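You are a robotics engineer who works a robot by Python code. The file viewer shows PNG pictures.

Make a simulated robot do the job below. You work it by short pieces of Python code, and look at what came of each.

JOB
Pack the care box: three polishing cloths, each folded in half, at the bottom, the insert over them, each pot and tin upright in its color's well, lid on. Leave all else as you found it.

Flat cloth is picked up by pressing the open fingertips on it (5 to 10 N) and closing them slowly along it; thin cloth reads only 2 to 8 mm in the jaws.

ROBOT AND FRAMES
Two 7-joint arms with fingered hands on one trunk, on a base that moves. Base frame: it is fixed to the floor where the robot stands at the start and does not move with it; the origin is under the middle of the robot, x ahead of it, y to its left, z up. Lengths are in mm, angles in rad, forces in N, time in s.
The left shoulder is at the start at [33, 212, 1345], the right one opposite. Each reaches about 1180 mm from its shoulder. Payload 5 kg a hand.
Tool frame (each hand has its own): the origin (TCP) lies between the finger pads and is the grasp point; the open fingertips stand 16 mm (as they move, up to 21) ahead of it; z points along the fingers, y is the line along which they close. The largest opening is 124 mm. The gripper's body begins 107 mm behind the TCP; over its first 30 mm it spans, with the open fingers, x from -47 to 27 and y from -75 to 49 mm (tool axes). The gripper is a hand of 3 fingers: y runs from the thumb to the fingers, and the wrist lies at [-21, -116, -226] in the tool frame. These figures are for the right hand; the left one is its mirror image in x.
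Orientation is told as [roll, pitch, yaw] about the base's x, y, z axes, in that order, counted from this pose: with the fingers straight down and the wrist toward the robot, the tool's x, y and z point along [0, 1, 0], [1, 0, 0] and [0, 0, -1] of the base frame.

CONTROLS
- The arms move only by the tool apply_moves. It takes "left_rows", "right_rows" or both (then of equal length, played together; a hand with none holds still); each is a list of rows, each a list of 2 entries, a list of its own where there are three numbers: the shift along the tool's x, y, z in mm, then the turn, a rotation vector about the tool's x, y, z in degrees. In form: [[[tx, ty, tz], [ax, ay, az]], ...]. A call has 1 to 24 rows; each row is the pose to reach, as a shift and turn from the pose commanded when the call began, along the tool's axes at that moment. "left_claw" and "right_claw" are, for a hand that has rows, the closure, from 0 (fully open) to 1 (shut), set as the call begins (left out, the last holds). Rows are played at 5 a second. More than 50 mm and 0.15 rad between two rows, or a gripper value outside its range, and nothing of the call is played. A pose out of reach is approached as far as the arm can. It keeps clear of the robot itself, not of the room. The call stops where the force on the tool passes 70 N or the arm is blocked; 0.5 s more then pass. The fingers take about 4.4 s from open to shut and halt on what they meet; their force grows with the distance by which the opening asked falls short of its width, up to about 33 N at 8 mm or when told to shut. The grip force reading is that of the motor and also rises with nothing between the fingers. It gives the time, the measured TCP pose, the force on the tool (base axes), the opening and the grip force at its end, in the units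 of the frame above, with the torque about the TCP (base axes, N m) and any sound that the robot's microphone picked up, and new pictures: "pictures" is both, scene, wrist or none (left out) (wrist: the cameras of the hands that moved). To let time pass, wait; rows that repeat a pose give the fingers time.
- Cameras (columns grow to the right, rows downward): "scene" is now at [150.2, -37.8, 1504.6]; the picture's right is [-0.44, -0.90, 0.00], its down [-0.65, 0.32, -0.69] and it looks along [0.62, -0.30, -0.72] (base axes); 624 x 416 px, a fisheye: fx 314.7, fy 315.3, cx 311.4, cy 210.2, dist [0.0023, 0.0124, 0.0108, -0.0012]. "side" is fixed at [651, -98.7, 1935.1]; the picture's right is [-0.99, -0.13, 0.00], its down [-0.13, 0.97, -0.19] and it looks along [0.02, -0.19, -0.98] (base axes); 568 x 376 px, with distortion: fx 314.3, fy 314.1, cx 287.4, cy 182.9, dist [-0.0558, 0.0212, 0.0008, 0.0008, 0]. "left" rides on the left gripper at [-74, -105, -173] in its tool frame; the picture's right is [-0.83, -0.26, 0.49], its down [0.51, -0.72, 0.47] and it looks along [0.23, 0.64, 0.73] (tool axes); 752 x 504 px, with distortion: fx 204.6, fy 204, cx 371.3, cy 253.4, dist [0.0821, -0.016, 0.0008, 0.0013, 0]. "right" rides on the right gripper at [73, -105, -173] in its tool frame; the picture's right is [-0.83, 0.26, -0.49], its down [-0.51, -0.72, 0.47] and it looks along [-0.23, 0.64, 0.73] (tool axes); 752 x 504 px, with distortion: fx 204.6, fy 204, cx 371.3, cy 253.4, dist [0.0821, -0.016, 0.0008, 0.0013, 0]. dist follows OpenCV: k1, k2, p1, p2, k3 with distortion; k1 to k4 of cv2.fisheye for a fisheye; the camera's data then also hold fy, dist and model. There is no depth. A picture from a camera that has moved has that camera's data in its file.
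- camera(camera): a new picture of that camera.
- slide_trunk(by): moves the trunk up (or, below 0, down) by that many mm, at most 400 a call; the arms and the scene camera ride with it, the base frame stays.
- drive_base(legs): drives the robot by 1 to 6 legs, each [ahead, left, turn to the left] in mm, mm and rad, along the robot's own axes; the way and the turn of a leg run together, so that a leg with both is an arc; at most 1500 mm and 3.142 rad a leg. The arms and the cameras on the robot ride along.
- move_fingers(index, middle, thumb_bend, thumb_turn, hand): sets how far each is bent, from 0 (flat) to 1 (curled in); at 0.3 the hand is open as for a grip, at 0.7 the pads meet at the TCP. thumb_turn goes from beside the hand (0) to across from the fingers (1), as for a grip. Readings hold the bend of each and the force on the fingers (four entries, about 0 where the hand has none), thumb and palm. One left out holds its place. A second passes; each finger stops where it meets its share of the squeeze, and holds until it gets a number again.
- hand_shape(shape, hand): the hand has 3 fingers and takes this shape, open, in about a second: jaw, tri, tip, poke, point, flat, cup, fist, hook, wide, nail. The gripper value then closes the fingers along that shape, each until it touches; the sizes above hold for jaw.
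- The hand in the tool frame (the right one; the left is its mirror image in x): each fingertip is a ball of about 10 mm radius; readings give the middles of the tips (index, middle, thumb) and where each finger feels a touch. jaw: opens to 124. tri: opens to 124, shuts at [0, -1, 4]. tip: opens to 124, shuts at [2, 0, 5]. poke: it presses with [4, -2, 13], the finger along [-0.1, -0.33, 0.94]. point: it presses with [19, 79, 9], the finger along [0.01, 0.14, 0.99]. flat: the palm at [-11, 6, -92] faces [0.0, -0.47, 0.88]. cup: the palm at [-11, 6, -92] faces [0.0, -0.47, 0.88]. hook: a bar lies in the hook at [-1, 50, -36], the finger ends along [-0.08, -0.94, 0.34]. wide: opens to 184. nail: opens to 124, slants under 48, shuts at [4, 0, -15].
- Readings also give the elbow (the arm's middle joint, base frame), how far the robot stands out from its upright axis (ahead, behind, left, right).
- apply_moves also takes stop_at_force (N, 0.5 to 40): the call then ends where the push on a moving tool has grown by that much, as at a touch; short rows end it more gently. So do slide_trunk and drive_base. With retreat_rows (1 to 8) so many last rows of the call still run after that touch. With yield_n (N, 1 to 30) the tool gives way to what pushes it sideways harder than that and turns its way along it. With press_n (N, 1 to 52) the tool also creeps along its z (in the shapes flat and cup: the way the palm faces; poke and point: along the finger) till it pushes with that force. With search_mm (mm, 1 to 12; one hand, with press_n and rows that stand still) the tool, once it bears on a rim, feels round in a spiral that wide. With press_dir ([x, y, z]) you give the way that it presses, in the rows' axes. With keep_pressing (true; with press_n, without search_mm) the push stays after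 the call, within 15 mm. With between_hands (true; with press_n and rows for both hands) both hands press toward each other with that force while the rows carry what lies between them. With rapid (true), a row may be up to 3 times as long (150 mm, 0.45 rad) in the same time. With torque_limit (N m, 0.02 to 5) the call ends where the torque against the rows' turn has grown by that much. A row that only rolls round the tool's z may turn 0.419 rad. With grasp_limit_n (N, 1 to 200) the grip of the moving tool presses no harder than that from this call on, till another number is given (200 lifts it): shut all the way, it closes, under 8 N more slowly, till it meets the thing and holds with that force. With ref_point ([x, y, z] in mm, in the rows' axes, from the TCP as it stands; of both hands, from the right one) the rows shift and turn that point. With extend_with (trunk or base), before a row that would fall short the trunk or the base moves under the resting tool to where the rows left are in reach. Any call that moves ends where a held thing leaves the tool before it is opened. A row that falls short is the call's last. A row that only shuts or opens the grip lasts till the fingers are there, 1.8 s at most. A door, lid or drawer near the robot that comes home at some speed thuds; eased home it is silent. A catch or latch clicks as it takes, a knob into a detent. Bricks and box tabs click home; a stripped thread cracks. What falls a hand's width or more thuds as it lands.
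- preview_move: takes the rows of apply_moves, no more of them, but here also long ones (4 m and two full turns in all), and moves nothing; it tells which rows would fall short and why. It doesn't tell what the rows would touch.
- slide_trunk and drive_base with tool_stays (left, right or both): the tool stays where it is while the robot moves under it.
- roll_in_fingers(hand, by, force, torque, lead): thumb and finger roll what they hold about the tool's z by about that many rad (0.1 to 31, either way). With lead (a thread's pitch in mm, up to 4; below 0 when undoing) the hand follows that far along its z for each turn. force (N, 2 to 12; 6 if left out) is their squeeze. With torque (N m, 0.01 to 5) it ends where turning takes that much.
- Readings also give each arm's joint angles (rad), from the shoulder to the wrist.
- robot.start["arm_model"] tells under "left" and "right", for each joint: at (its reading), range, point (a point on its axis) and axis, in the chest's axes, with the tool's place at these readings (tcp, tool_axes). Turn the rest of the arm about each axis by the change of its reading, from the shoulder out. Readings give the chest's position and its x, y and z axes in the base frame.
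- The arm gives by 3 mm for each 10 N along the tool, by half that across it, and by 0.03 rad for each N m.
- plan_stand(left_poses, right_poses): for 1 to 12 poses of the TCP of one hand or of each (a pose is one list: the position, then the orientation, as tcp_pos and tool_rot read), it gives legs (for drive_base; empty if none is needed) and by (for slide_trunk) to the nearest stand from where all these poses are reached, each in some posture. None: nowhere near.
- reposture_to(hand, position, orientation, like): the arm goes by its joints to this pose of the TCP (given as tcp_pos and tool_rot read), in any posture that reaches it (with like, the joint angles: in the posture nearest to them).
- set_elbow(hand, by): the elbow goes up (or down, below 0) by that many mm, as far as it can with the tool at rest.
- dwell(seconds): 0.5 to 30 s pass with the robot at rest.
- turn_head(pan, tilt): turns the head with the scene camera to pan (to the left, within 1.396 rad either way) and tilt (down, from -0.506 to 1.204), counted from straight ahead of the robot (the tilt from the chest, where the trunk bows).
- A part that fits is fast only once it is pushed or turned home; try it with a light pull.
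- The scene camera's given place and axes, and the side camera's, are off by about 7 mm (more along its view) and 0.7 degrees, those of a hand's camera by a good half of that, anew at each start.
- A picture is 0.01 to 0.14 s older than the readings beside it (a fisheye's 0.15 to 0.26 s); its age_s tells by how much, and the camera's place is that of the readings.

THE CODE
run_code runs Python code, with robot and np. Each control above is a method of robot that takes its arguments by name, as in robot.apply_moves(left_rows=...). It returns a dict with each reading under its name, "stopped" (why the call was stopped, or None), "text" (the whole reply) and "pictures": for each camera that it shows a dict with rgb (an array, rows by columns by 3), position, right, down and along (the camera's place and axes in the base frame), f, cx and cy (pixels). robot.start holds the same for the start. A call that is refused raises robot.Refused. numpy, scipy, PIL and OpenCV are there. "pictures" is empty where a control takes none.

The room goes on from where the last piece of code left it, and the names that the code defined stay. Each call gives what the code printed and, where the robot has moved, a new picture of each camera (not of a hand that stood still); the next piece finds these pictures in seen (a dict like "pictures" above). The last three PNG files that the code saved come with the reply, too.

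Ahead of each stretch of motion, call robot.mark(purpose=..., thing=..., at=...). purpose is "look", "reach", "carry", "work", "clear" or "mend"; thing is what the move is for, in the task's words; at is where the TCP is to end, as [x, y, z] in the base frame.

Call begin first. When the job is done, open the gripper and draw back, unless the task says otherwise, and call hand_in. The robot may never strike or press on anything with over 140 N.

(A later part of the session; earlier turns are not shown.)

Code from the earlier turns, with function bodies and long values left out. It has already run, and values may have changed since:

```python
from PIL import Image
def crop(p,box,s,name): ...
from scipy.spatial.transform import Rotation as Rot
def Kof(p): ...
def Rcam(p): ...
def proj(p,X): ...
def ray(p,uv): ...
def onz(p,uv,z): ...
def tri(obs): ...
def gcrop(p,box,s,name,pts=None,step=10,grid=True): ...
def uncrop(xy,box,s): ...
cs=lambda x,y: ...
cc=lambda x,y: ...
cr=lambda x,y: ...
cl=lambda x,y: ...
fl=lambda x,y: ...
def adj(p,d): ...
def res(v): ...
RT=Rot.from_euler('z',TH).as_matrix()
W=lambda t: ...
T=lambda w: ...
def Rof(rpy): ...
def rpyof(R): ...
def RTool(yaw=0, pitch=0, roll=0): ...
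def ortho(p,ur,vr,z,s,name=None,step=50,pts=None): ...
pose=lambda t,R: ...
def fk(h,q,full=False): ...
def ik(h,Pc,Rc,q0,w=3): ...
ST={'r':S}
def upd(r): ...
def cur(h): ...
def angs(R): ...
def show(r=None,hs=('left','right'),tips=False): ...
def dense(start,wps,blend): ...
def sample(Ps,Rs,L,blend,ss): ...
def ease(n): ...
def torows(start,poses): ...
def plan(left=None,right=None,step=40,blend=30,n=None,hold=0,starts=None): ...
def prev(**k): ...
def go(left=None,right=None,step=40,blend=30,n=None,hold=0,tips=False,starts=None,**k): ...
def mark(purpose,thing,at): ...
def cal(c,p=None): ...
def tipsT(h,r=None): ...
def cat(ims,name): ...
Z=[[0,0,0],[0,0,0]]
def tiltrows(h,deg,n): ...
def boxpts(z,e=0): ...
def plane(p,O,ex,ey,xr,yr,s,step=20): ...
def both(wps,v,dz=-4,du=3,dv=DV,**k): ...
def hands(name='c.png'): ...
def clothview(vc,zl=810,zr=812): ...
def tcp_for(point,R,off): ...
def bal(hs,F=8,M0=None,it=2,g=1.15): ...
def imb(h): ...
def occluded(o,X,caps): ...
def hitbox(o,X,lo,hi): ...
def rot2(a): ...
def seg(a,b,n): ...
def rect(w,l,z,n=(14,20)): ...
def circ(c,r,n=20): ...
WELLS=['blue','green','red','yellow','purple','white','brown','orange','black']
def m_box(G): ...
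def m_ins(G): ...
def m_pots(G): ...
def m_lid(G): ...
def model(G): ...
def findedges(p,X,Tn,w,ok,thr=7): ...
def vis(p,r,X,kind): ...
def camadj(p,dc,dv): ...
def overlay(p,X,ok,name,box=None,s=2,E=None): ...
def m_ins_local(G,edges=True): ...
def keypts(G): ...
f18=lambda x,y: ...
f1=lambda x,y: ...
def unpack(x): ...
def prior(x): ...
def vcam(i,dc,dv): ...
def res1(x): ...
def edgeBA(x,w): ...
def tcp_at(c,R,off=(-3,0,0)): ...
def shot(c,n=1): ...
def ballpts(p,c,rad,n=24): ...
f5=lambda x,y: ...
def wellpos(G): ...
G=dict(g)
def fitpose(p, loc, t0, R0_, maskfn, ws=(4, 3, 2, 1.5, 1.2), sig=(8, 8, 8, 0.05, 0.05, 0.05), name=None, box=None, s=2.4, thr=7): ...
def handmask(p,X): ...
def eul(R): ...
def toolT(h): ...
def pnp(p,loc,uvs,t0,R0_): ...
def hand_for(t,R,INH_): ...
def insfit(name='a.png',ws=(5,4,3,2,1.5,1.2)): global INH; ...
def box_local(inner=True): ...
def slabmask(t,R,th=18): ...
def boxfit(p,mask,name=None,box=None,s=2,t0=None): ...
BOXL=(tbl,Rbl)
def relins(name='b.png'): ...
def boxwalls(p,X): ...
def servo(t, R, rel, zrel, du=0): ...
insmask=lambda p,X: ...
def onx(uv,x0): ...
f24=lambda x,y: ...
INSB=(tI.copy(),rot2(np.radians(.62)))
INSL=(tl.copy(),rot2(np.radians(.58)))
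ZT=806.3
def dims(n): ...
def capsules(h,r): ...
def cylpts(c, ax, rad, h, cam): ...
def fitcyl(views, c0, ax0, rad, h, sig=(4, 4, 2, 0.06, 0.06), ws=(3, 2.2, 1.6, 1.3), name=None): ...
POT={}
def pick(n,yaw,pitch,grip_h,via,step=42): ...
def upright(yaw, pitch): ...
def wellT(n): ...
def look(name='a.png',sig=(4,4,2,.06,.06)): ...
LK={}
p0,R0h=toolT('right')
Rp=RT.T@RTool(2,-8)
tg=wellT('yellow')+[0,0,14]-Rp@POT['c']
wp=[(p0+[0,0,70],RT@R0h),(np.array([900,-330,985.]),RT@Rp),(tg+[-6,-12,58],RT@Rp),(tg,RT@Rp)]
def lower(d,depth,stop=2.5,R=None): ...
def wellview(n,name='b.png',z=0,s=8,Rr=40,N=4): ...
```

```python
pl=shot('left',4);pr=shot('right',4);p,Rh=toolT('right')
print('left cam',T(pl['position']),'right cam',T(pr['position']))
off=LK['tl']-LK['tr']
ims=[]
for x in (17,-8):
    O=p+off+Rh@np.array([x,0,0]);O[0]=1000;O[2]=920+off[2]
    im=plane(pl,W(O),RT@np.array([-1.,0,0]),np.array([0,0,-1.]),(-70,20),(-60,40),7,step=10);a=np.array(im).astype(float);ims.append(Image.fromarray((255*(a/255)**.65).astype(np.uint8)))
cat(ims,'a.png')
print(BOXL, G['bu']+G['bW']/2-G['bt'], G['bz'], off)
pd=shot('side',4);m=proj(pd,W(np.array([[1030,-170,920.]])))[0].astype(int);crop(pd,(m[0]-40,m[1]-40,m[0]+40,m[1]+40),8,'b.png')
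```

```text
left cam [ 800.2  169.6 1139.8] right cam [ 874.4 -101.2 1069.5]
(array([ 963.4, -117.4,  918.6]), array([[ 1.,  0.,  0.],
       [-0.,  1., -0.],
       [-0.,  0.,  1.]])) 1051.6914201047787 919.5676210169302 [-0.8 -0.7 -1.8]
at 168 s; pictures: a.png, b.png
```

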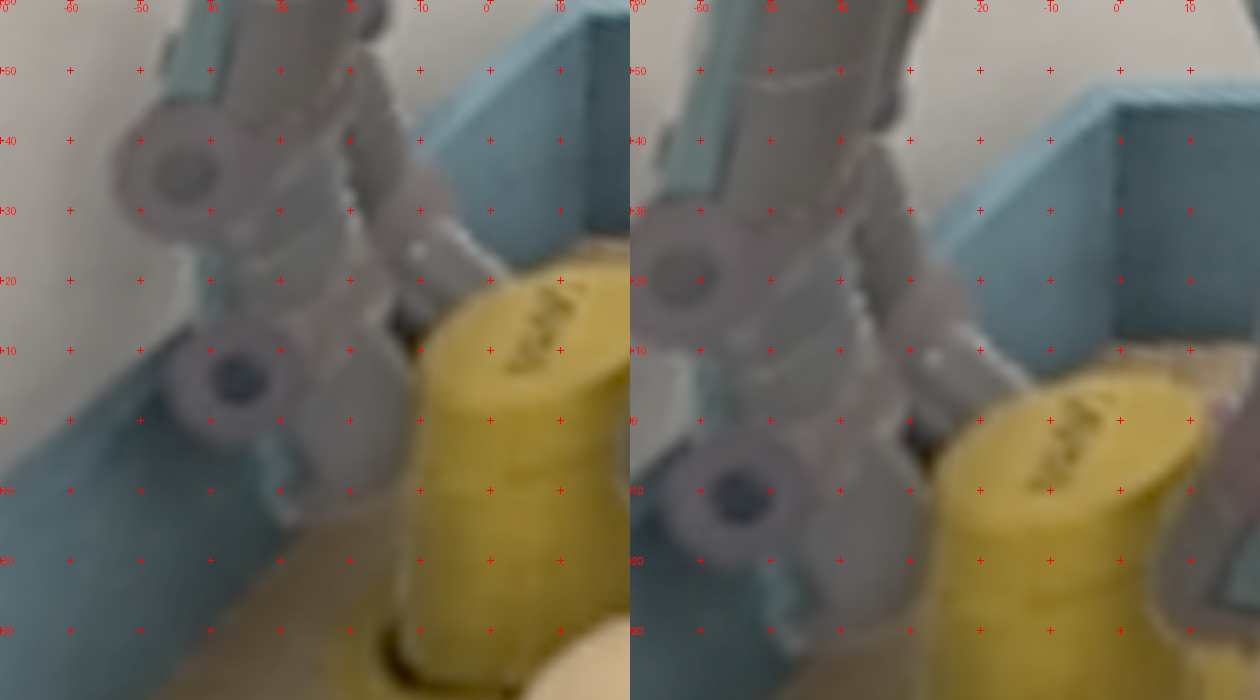

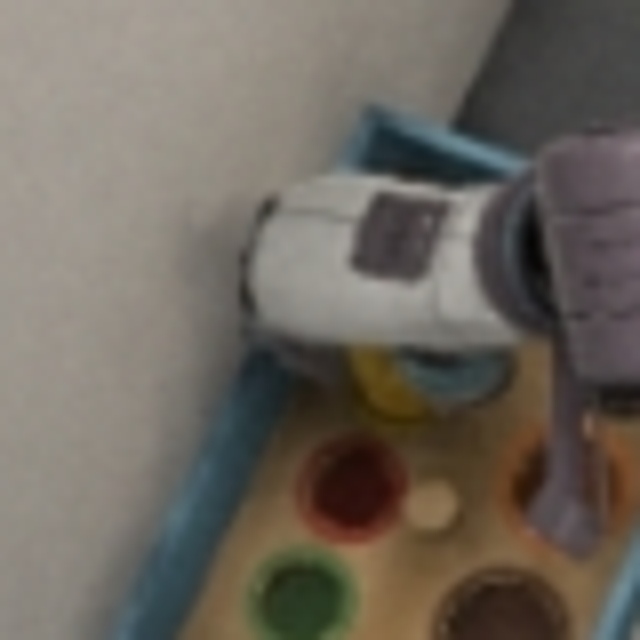

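```python
p,Rb=cur('right')
r=go(right=[(p+[1.1,.9,0],Rb),(p+[1.1,.9,-9],Rb)],n=4,blend=.5,tips=True,stop_at_force=3.5)
print(look());wellview('yellow')
```

```text
t 169.7 stopped: stopped in row 4 (right hand): the force on the tool changed by as much as was asked; the commanded pose now lies on the row's line, as far along as the tool got
  right T [1007.8 -166.4  911.9] ypr [ 2. -8. -0.] F [-2.9 -0.4 -0.3] M [-0.05, -0.05, -0.09] w 27.7 gf 10.5 ff [4.9, 8.0, 0.0, 0.0, 9.6, 0.0] elb [ 517.9 -452.4 1021. ]
     tips [[8.3, 22.1, 3.5], [-15.6, 20.5, 3.8], [0.5, -23.6, 3.1]] bend [0.62, 0.63, 0.61, 1.0] q [0.956, 0.442, -0.737, 1.602, 0.295, -1.227, 0.682]
insert R [ 962.4 -116.6  879.5] (234, 0.19, 0.92)  L [ 961.8 -117.7  877.4] (220, 0.17, 0.91)
pred [ 0.3  0.  -1.9] [-1.9  0.3] fit [-0.7  1.2 -0.7] [-3.8 -1.3] ([33, 48], 0.2, 0.77)
(array([-0.7,  1.2, -0.7]), array([-0.1, -0. ,  1. ]))
at 170 s; pictures: scene, right, side, a.png, b.png
```

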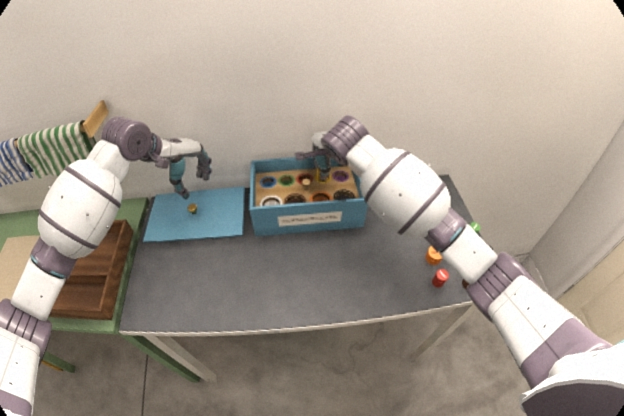

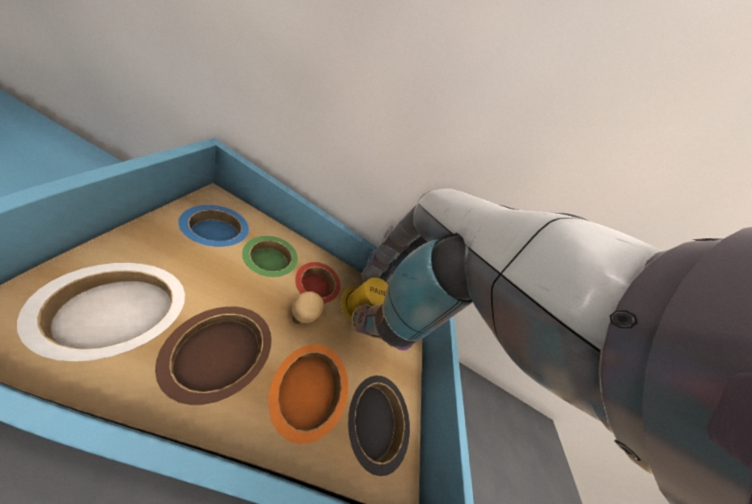

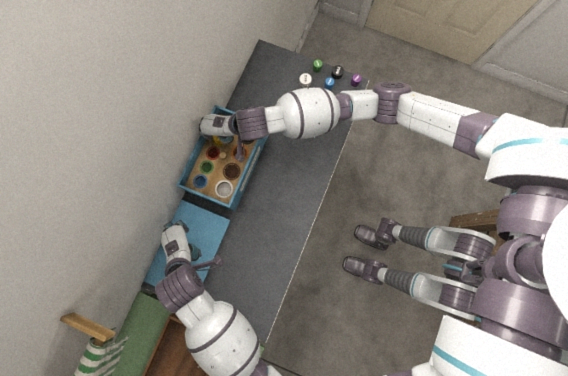

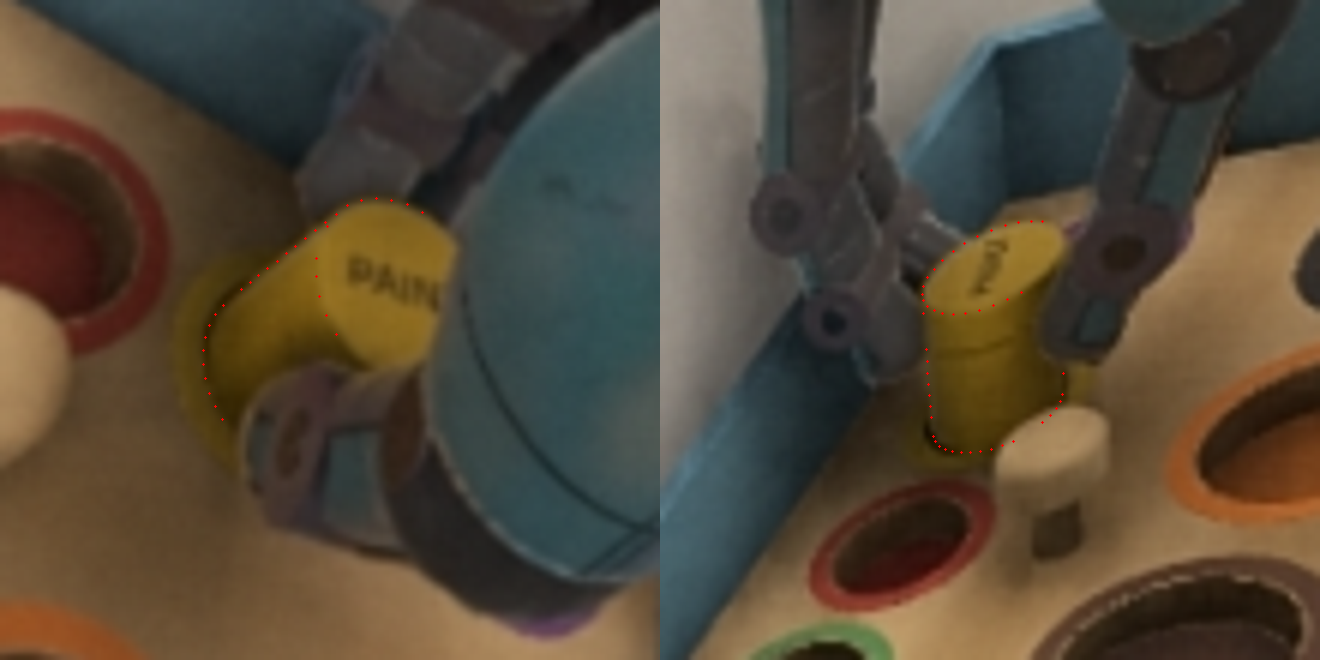

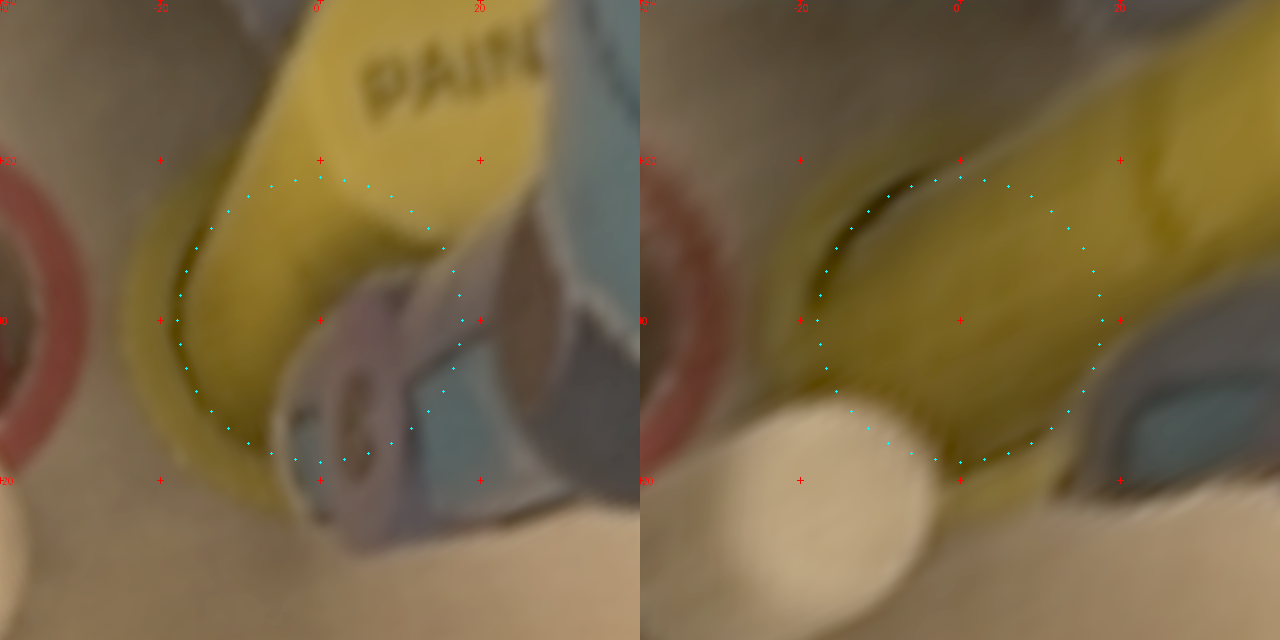

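```python
p,Rb=cur('right');Rh=RT.T@Rb;c=p+Rh@POT['c']
Rn=Rot.from_euler('y',-4,degrees=True).as_matrix()@Rh
Rm=Rot.from_euler('y',-3,degrees=True).as_matrix()@Rh
r=go(right=[(c+[0,-.4,-1]-Rm@POT['c'],RT@Rm),(c+[.2,-.6,-7]-Rn@POT['c'],RT@Rn)],n=5,blend=.5,tips=True,stop_at_force=4.5)
print(look());wellview('yellow')
```

```text
t 171.2 stopped: None
  right T [1007.2 -166.7  905.5] ypr [  1.8 -12.   -0.1] F [-1.4  0.5  0.7] M [-0.07, -0.07, -0.02] w 26.7 gf 8.6 ff [3.8, 5.7, 0.0, 0.1, 7.8, 0.0] elb [ 503.4 -456.2 1011. ]
     tips [[9.7, 23.2, 3.5], [-15.5, 22.0, 5.2], [0.3, -24.2, 2.4]] bend [0.62, 0.62, 0.62, 1.0] q [0.916, 0.45, -0.737, 1.63, 0.22, -1.166, 0.719]
insert R [ 962.6 -116.6  879.2] (227, 0.19, 0.93)  L [ 961.9 -117.5  877.5] (219, 0.17, 0.92)
pred [ 1.9 -0.3 -7.8] [-6.   0.4] fit [ 0.8  0.4 -7. ] [-7.2 -0.7] ([30, 44], 0.19, 0.81)
(array([ 0.8,  0.4, -7. ]), array([-0.1, -0. ,  1. ]))
at 171 s; pictures: scene, right, side, a.png, b.png
```

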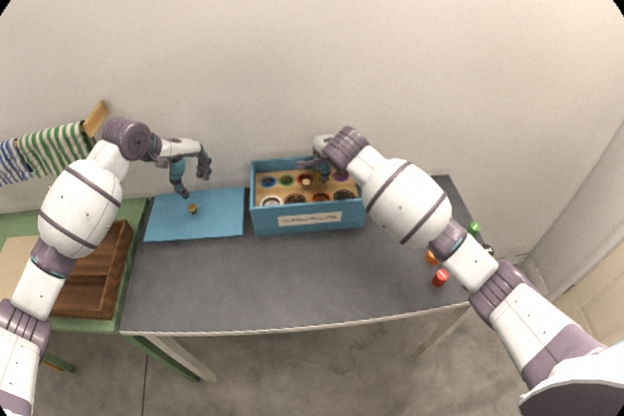

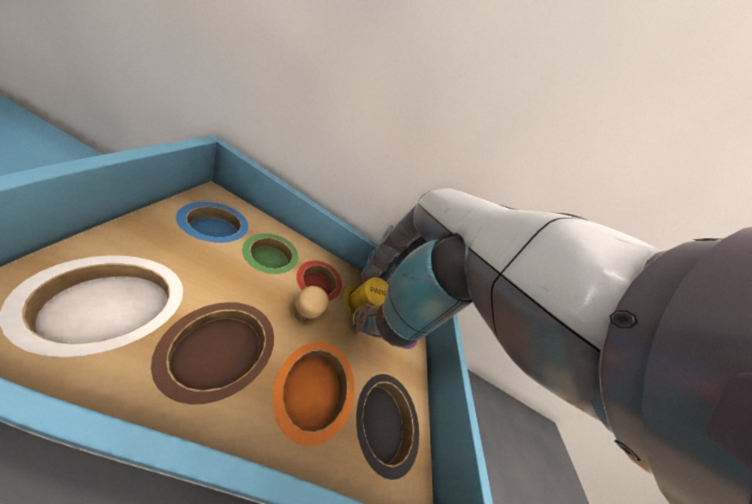

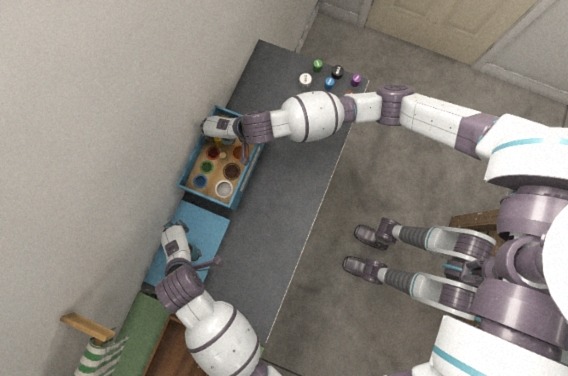

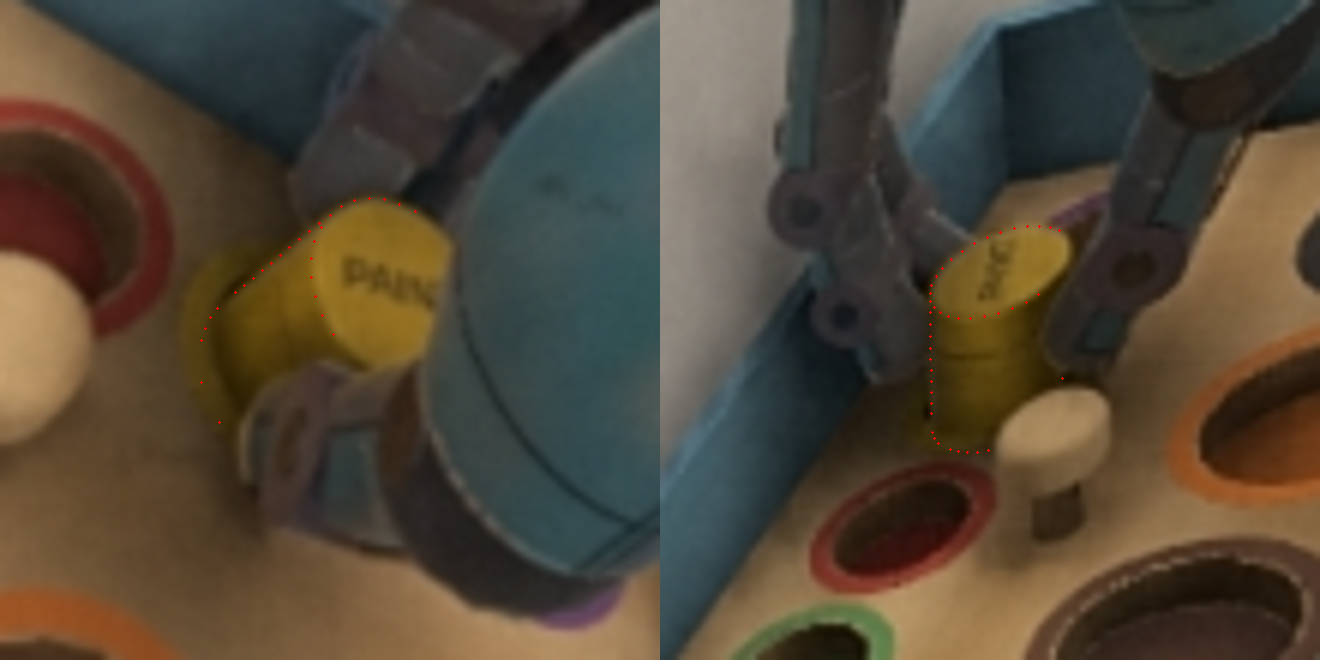

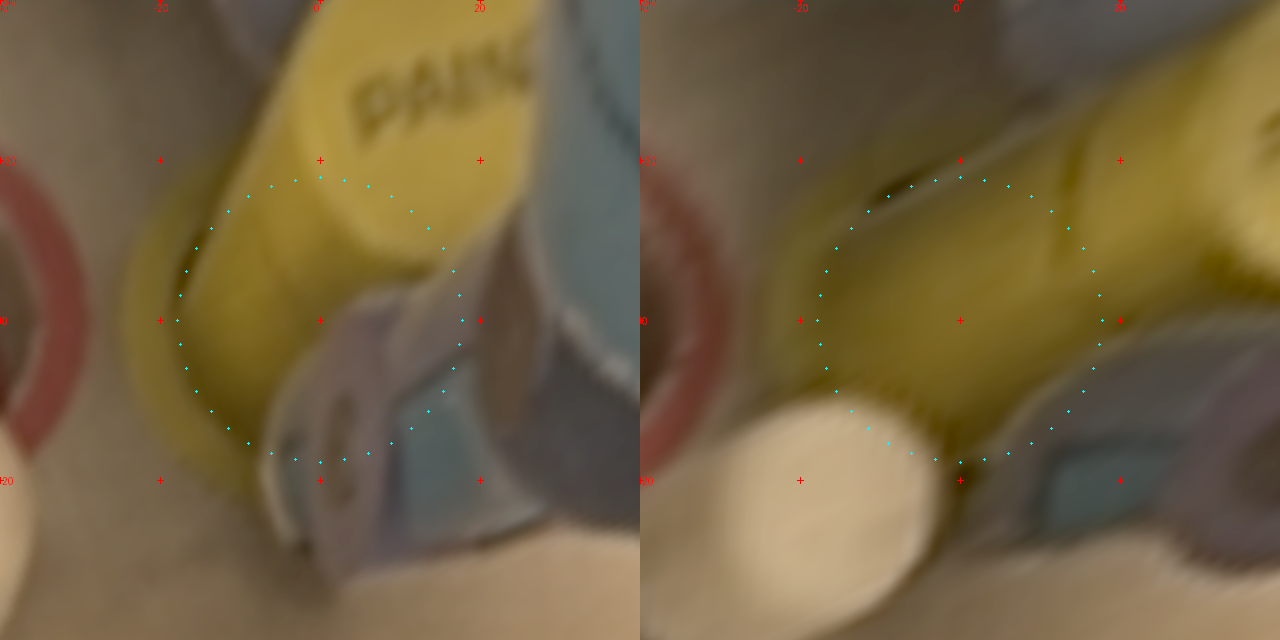

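```python
p,Rb=cur('right')
mark('clear','yellow pot',p+[-3,0,50])
r=upd(robot.move_fingers(hand='right',thumb_bend=.56));show(hs=['right'],tips=True);print(r['text'].split('head pan')[-1])
hands('b.png')
r=go(right=[(p+[-.5,0,20],Rb),(p+[-6,-2,55],Rb)],step=25,blend=10,tips=True)
hands('c.png')
```

```text
t 172.1 stopped: None
  right T [1007.  -166.9  904.7] ypr [  1.8 -11.9   0. ] F [-0.4  0.2  0.1] M [-0.06, -0.01, -0.02] w 42.6 gf 0.9 ff [0.2, 0.8, 0.0, 0.0, 0.0, 0.0] elb [ 503.4 -456.2 1011. ]
     tips [[9.5, 22.7, 4.7], [-15.5, 22.0, 5.2], [-0.5, -34.3, 4.5]] bend [0.62, 0.62, 0.58, 1.0] q [0.916, 0.45, -0.737, 1.63, 0.22, -1.168, 0.719]
, tilt: [-0.099, 0.85]
t 173.4 stopped: None
  right T [1001.1 -168.   960.5] ypr [  1.8 -11.9   0. ] F [-0.1  0.2  0.2] M [-0.05, -0.01, -0.03] w 41.4 gf 0.0 ff [0.0, 0.0, 0.0, 0.0, 0.1, 0.0] elb [ 515.  -461.3 1024.1]
     tips [[9.5, 22.7, 4.7], [-15.5, 22.0, 5.2], [-1.4, -32.9, 4.3]] bend [0.62, 0.62, 0.58, 1.0] q [0.955, 0.461, -0.707, 1.705, 0.264, -1.267, 0.698]
at 173 s; pictures: scene, right, side, b.png, c.png
```

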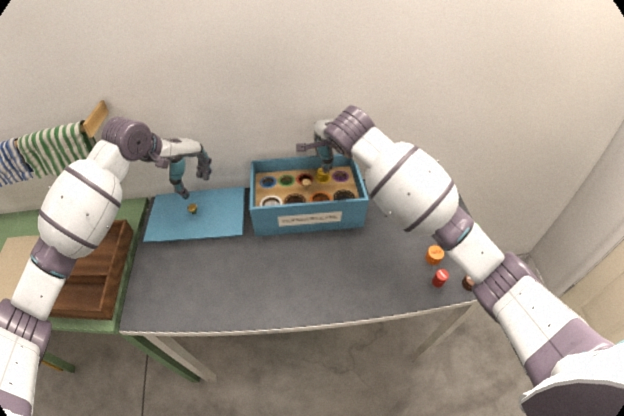

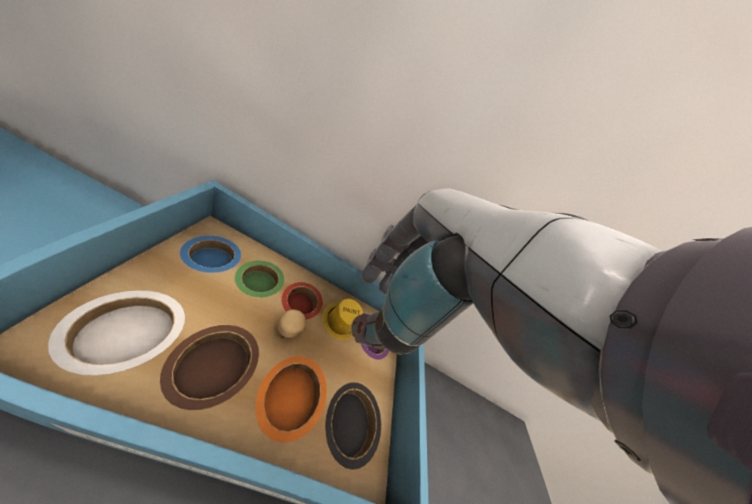

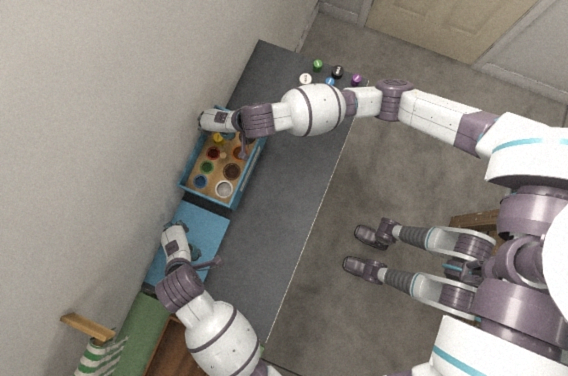

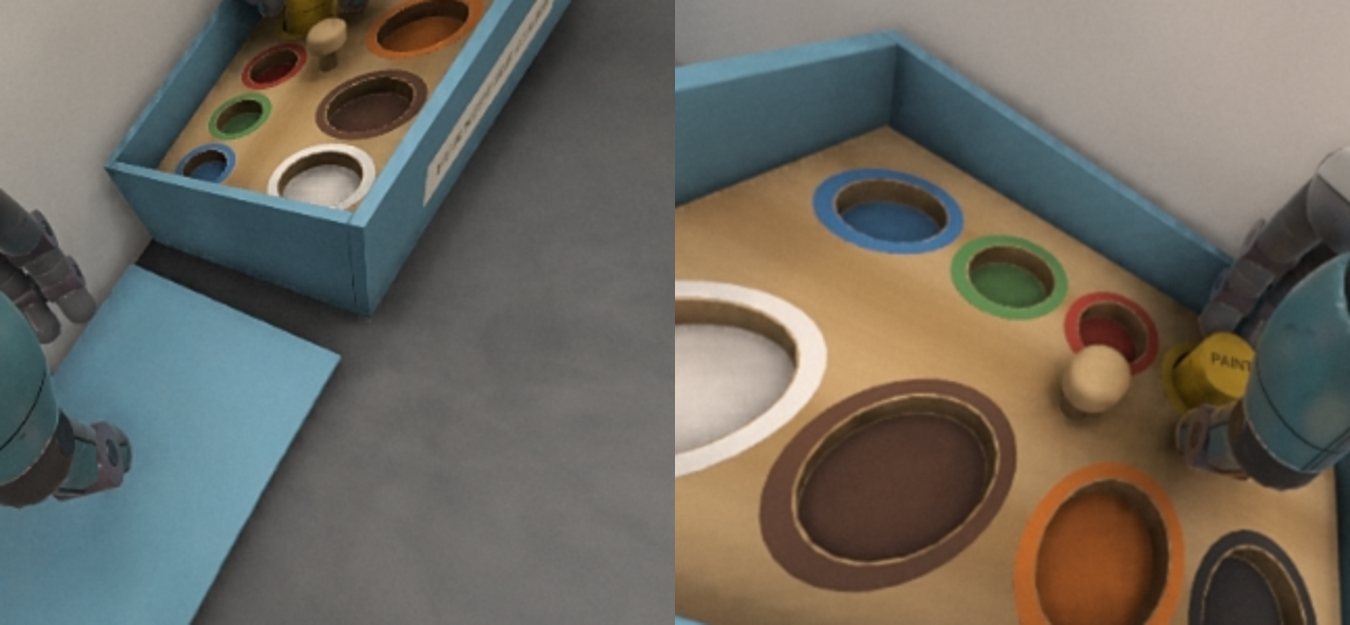

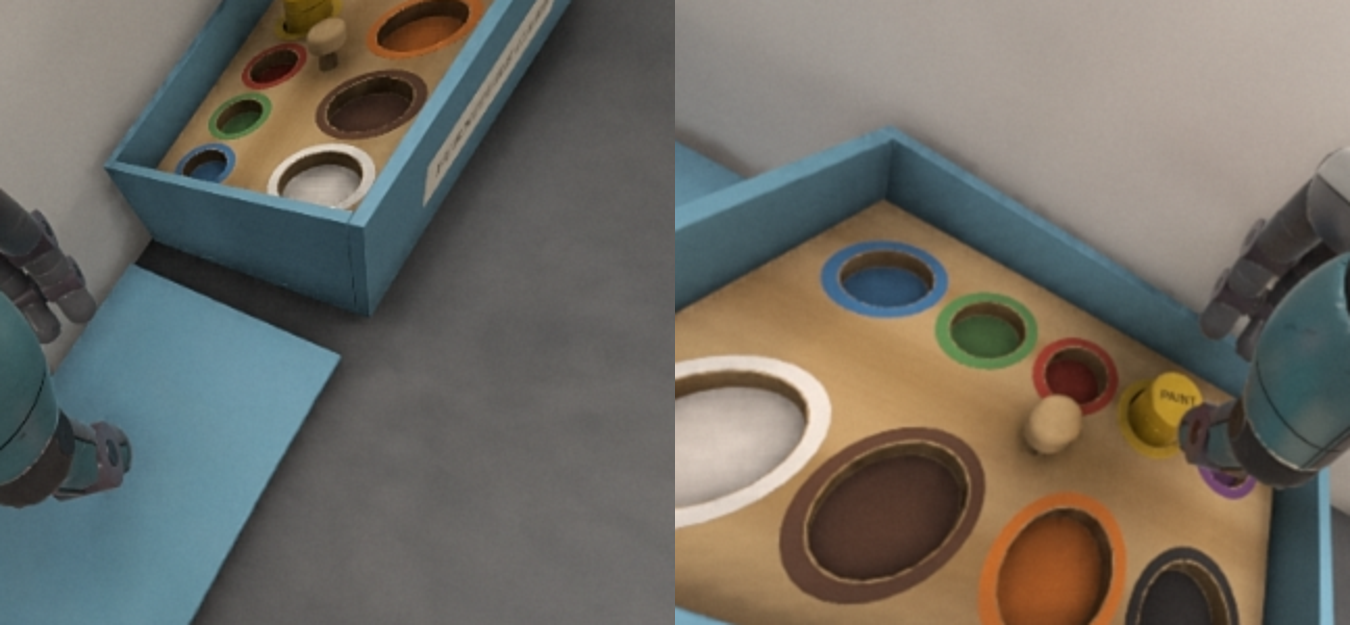

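```python
def seat(n,name=None):
    rad,h=dims(n);pr=shot('right');pl=shot('left')
    tr,Rr,qr=fitpose(pr,m_ins_local(G,False),INSB[0],INSB[1],insmask,ws=(3,2,1.5,1.2),sig=(4,4,3,.01,.01,.01))
    tl,Rl,ql=fitpose(pl,m_ins_local(G,False),INSL[0],INSL[1],insmask,ws=(3,2,1.5,1.2),sig=(4,4,3,.01,.01,.01))
    w=wellpos(G)[n]
    def mk(t,R): return lambda p,X: insmask(p,X)&(((T(X)-t)@R)[:,2]>2)
    c,ax,q=fitcyl([(pr,tr,Rr,mk(tr,Rr)),(pl,tl,Rl,mk(tl,Rl))],w+[0,0,-13],np.array([0,0,1.]),rad,h,sig=(2,2,4,.06,.06),name=name)
    print(n,'seat',c-w,'top',c-w+h*ax,np.degrees(ax[:2]).round(1),q)
seat('yellow','a.png')
def pv(wp):
    t=robot.preview_move(**plan(right=wp,n=20,blend=5))['text'];return t.split('right fingertips')[0].strip()[:260]
hi=np.array([800,-400,1000.])
for n,yaws in(('purple',(-12,-30)),('red',(-12,20,40)),('green',(-12,0,20)),('blue',(-12,0))):
    for y in yaws:
        R=RTool(y,-12);c=np.array([G[n+'_u'],G[n+'_v'],839.])
        print('pick',n,y,pv([(c+[0,0,120],R),(c,R)]))
for n,yaws in(('purple',(-12,-20)),('red',(55,65)),('green',(-12,55)),('blue',(-12,-20))):
    for y in yaws:
        R=RTool(y,-13);c=wellT(n)+[0,0,26]
        print('well',n,y,pv([(c+[0,0,70],R),(c,R)]))
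```

```text
yellow seat [ -0.2  -0.6 -12.8] top [-1.3 -0.7 27.6] [-1.5 -0.2] ([29, 45], 0.14, 0.96)
pick purple -12 every row is in reach
pick purple -30 every row is in reach
pick red -12 every row is in reach
pick red 20 every row is in reach
pick red 40 every row is in reach
pick green -12 every row is in reach
pick green 0 every row is in reach
pick green 20 every row is in reach
pick blue -12 every row is in reach
pick blue 0 every row is in reach
well purple -12 every row is in reach
well purple -20 every row is in reach
well red 55 every row is in reach
well red 65 every row is in reach
well green -12 every row is in reach
well green 55 every row is in reach
well blue -12 every row is in reach
well blue -20 every row is in reach
at 173 s; pictures: scene, side, a.png
```

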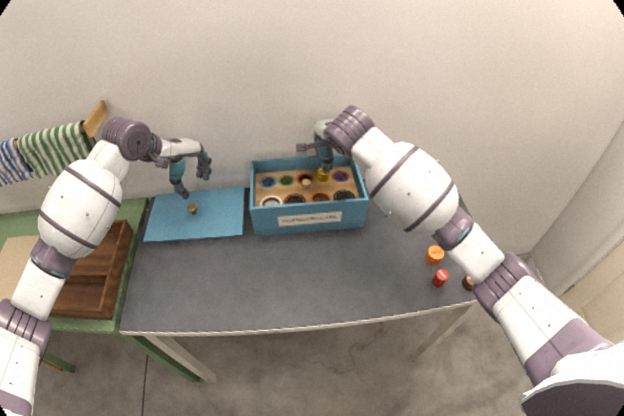

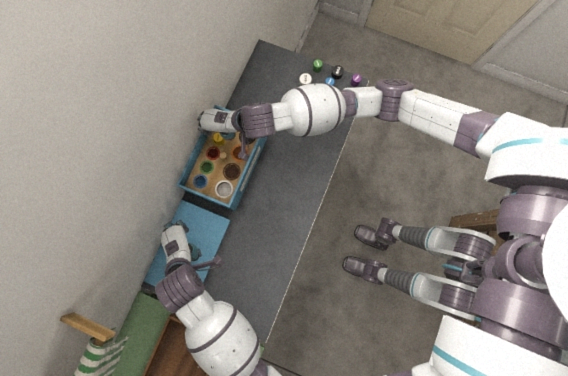

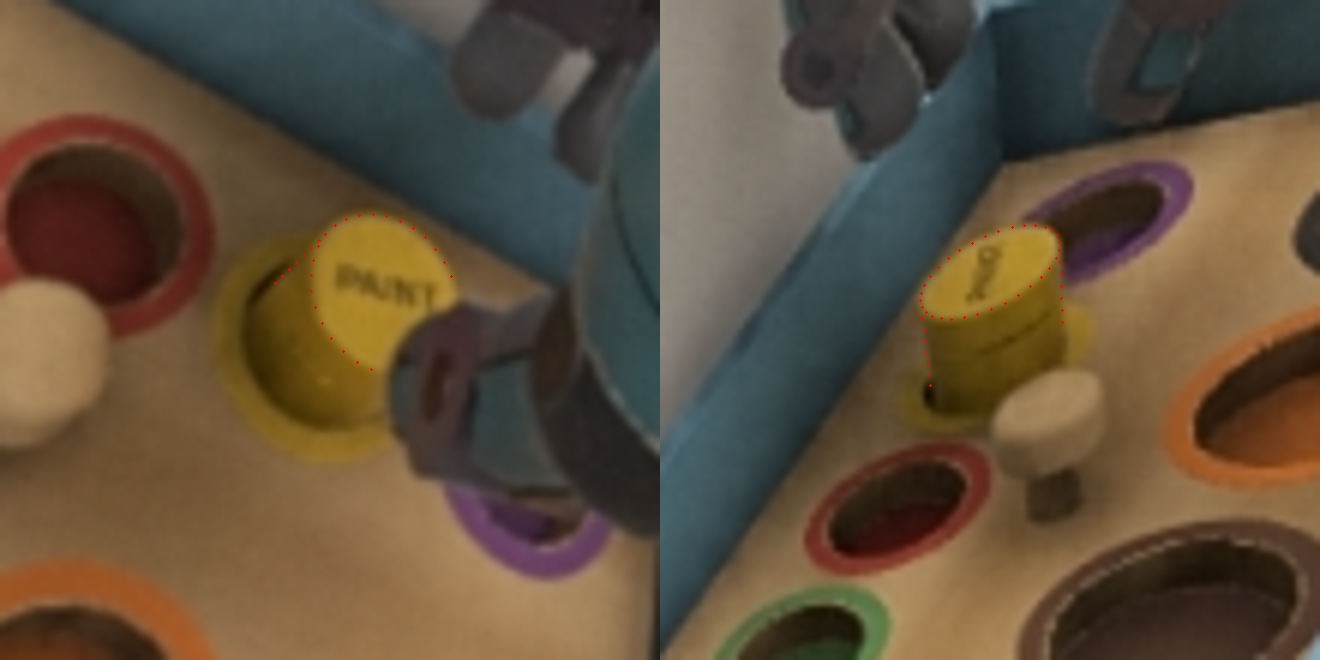

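```python
I3=np.eye(3);O3=np.zeros(3);UP=np.array([0,0,1.])
DONE=['yellow']
def refine(names,pr=None,name=None,upd_=True):
    pr=pr or shot('right');ims=[]
    for n in names:
        rad,h=dims(n);c=np.array([G[n+'_u'],G[n+'_v'],ZT]);m=proj(pr,W(c[None]+[0,0,h/2]))[0]
        cc=(W(c)-pr['position'])@Rcam(pr).T
        if cc[2]<20 or not(25<m[0]<727 and 25<m[1]<480): continue
        X=W(cylpts(c,UP,rad,h,T(pr['position']))[0])
        if handmask(pr,X).sum()<25: continue
        c1,ax,q=fitcyl([(pr,O3,I3,handmask)],c,UP,rad,h,sig=(4,4,.4,.003,.003),ws=(4,3,2.2,1.6,1.3),name='t.png')
        ims.append(Image.open('t.png').resize((330,330)));good=q[0][0]>=22 and q[2]>.7
        print('  ',n,(c1-c).round(1),q,'used' if good and upd_ else '')
        if good and upd_: G[n+'_u'],G[n+'_v']=c1[:2]
    if name and ims: cat(ims,name)
def pick(n,yaw,pitch,grip_h,via,step=44,check=True,off=(-4,-2.5,4.3)):
    rad,h=dims(n);Rg=RTool(yaw,pitch);tgt=lambda:tcp_at(np.array([G[n+'_u'],G[n+'_v'],ZT+grip_h]),Rg,off)
    tg=tgt();mark('reach',n+(' pot' if rad<20 else ' tin'),tg)
    wp=[(np.array(v,float),Rg) if len(v)==3 else v for v in via];cl=1-(2*rad+14)/124
    if check:
        r=go(right=wp+[(tg+[0,0,75],Rg),(tg+[0,0,38],Rg)],step=step,blend=35,right_claw=cl)
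        if r['stopped']: return
        refine([m for m in WELLS if m not in DONE],name='b.png')
        tg=tgt();r=go(right=[(tg+[0,0,20],Rg),(tg,Rg)],step=22,blend=10)
    else: r=go(right=wp+[(tg+[0,0,65],Rg),(tg,Rg)],step=step,blend=30,right_claw=cl)
    if r['stopped']: return
    r=upd(robot.apply_moves(right_rows=[Z],right_claw=1,grasp_limit_n=10));show(hs=['right'],tips=True);print(r.get('right_touch'))
    pr=shot('right');p,Rh=toolT('right');c=np.array([G[n+'_u'],G[n+'_v'],ZT])
    c1,ax,q=fitcyl([(pr,O3,I3,handmask)],c,UP,rad,h,sig=(4,4,.7,.03,.03),name='a.png')
    POT.update(n=n,c=Rh.T@(c1-p),ax=Rh.T@ax);print(n,'at',c1,'moved',c1-c,np.degrees(ax[:2]),q,'in hand',POT['c'],'top',POT['c']+h*POT['ax'])
pick('purple',-12,-12,28.5,[(900,-290,975)])
```

```text
t 177.6 stopped: None
  right T [ 639.1 -595.9  878.1] ypr [-12.1 -12.2   0. ] F [-0.3  0.4 -0.1] M [-0.09, -0.05, -0.05] w 46.6 gf 0.1 ff [0.0, 0.0, 0.1, 0.0, 0.0, 0.0] elb [  64.5 -696.9 1184.8]
   blue [ 1.8 -0.6 -0.4] ([68], 0.24, 0.99) used
   green [ 1.7 -1.3 -0.3] ([70], 0.31, 0.86) used
   red [ 2.2 -0.8 -0.8] ([70], 0.25, 0.97) used
   purple [ 0.9 -0.9 -0.2] ([45], 0.24, 0.93) used
   white [ 2.2 -0.9 -0. ] ([70], 0.19, 0.96) used
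   brown [ 2.  -1.4 -0.6] ([63], 0.29, 0.76) used
   orange [ 2.6 -0.9 -0.7] ([70], 0.32, 0.89) used
   black [ 1.6 -1.3 -0.4] ([59], 0.35, 0.83) used
t 178.4 stopped: None
  right T [ 639.1 -595.7  839.9] ypr [-11.6 -12.1  -0.1] F [0.  0.3 0.1] M [-0.06, 0.0, -0.03] w 46.6 gf 0.2 ff [0.1, 0.0, 0.0, 0.0, 0.0, 0.1] elb [  68.4 -691.7 1168. ]
t 180.1 stopped: None
  right T [ 639.1 -595.7  839.6] ypr [-11.6 -12.1  -0.1] F [-0.1  0.3  0.1] M [-0.06, -0.01, -0.04] w 27.9 gf 7.1 ff [4.0, 3.7, 0.0, 0.0, 7.7, 0.1] elb [  69.5 -692.6 1169.1]
     tips [[9.6, 24.0, 5.0], [-15.8, 22.9, 4.9], [0.4, -23.1, 3.1]] bend [0.61, 0.62, 0.61, 1.0] q [-0.578, 1.059, 0.346, 2.121, 0.286, -0.648, 0.948]
[[4.8, 18.2, 3.6], [-10.7, 17.6, 3.4], [0.0, -15.0, 4.6]]
purple at [ 635.7 -599.5  806. ] moved [-1.  -0.1 -0.3] [-0.1  1.6] ([34], 0.19, 1.0) in hand [-4.4 -9.5 32.3] top [-3.4 -1.3 -7.2]
at 180 s; pictures: scene, right, side, t.png, a.png
```

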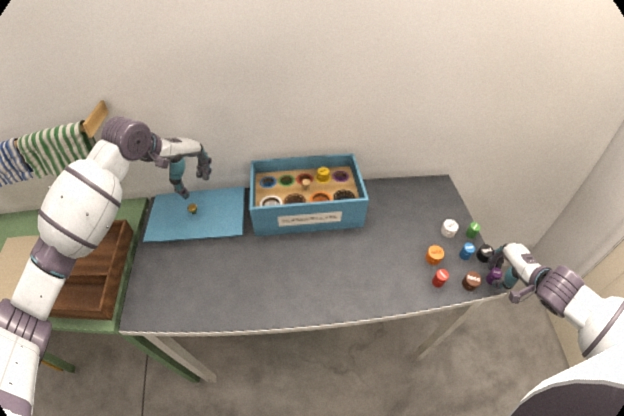

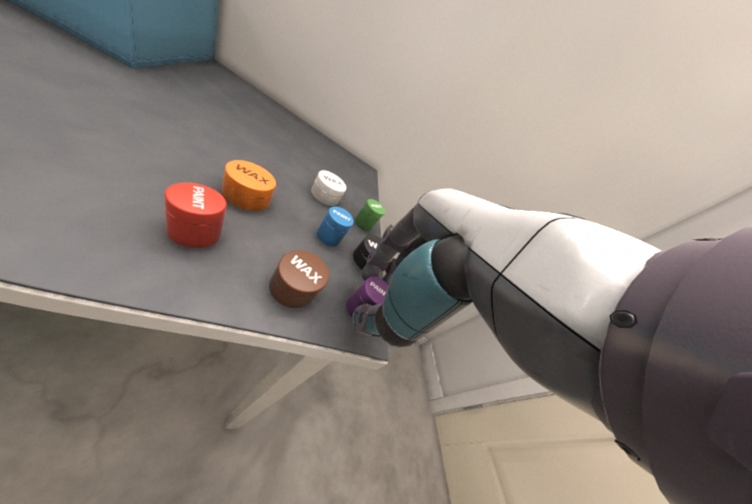

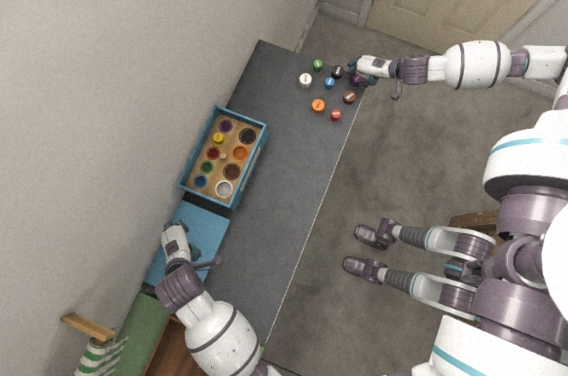

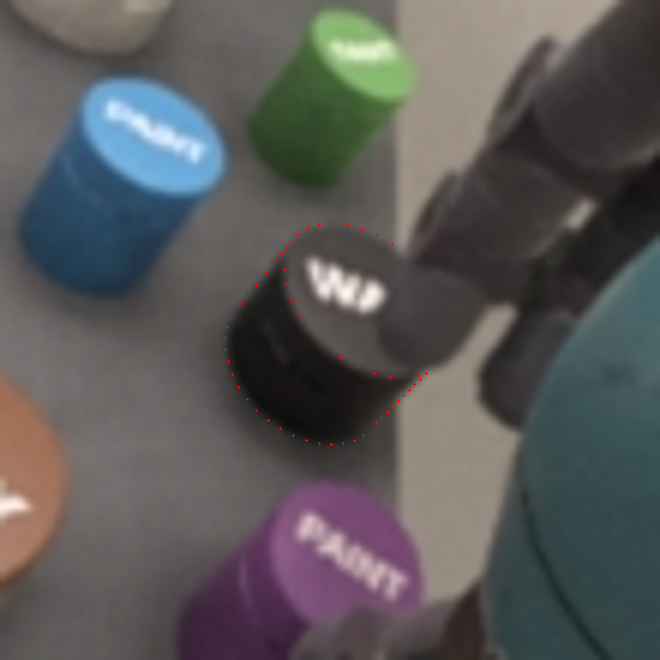

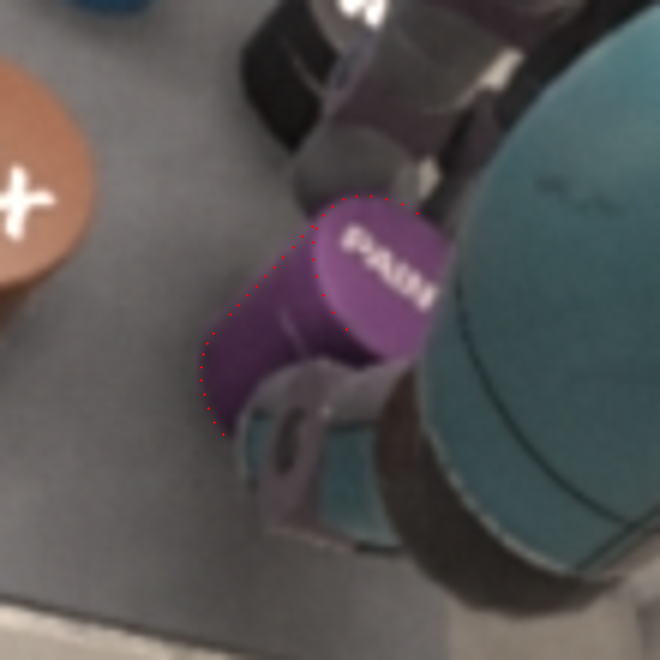

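```python
def carry(yaw,pitch,via,bias=(1,-.5),hover=13,roll=0,rise=75):
    n=POT['n'];p0,R0h=toolT('right');Rp=RT.T@RTool(yaw,pitch,roll)
    tg=wellT(n)+[.5+bias[0],.3+bias[1],hover]-Rp@POT['c']
    wp=[(p0+[0,0,rise],RT@R0h)]+[(np.array(v,float),RT@Rp) for v in via]+[(tg+[-4,-8,55],RT@Rp),(tg,RT@Rp)]
    pl_=plan(right=wp,step=44,blend=40);t=robot.preview_move(**pl_)['text']
    if not t.startswith('every row'): print(t);return
    mark('carry',n+(' pot' if dims(n)[0]<20 else ' tin'),tg+[0,0,-hover-7])
    r=go(right=wp,step=44,blend=40,tips=True)
    return look()
d,ax=carry(-12,-16,[(860,-370,985)])
```

```text
t 184.9 stopped: None
  right T [1011.5 -221.2  924.9] ypr [-12.4 -15.8   0.1] F [ 0.   0.2 -0.3] M [-0.06, 0.03, -0.02] w 29.2 gf 6.5 ff [2.8, 3.5, 0.0, 0.0, 5.7, 0.0] elb [ 485.  -445.4  990. ]
     tips [[9.0, 22.7, 3.8], [-15.6, 22.4, 4.2], [-0.1, -24.1, 3.1]] bend [0.62, 0.62, 0.61, 1.0] q [0.85, 0.419, -0.623, 1.674, 0.002, -1.279, 0.85]
insert R [ 962.4 -116.1  879.5] (225, 0.23, 0.9)  L [ 961.4 -117.1  877.5] (233, 0.17, 0.95)
pred [ 2.9 -2.2 12.6] [-3.6  2.7] fit [ 5.2 -0.4 12.9] [-8.4  0.4] ([33, 44], 0.32, 0.87)
at 185 s; pictures: scene, right, side, a.png
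```

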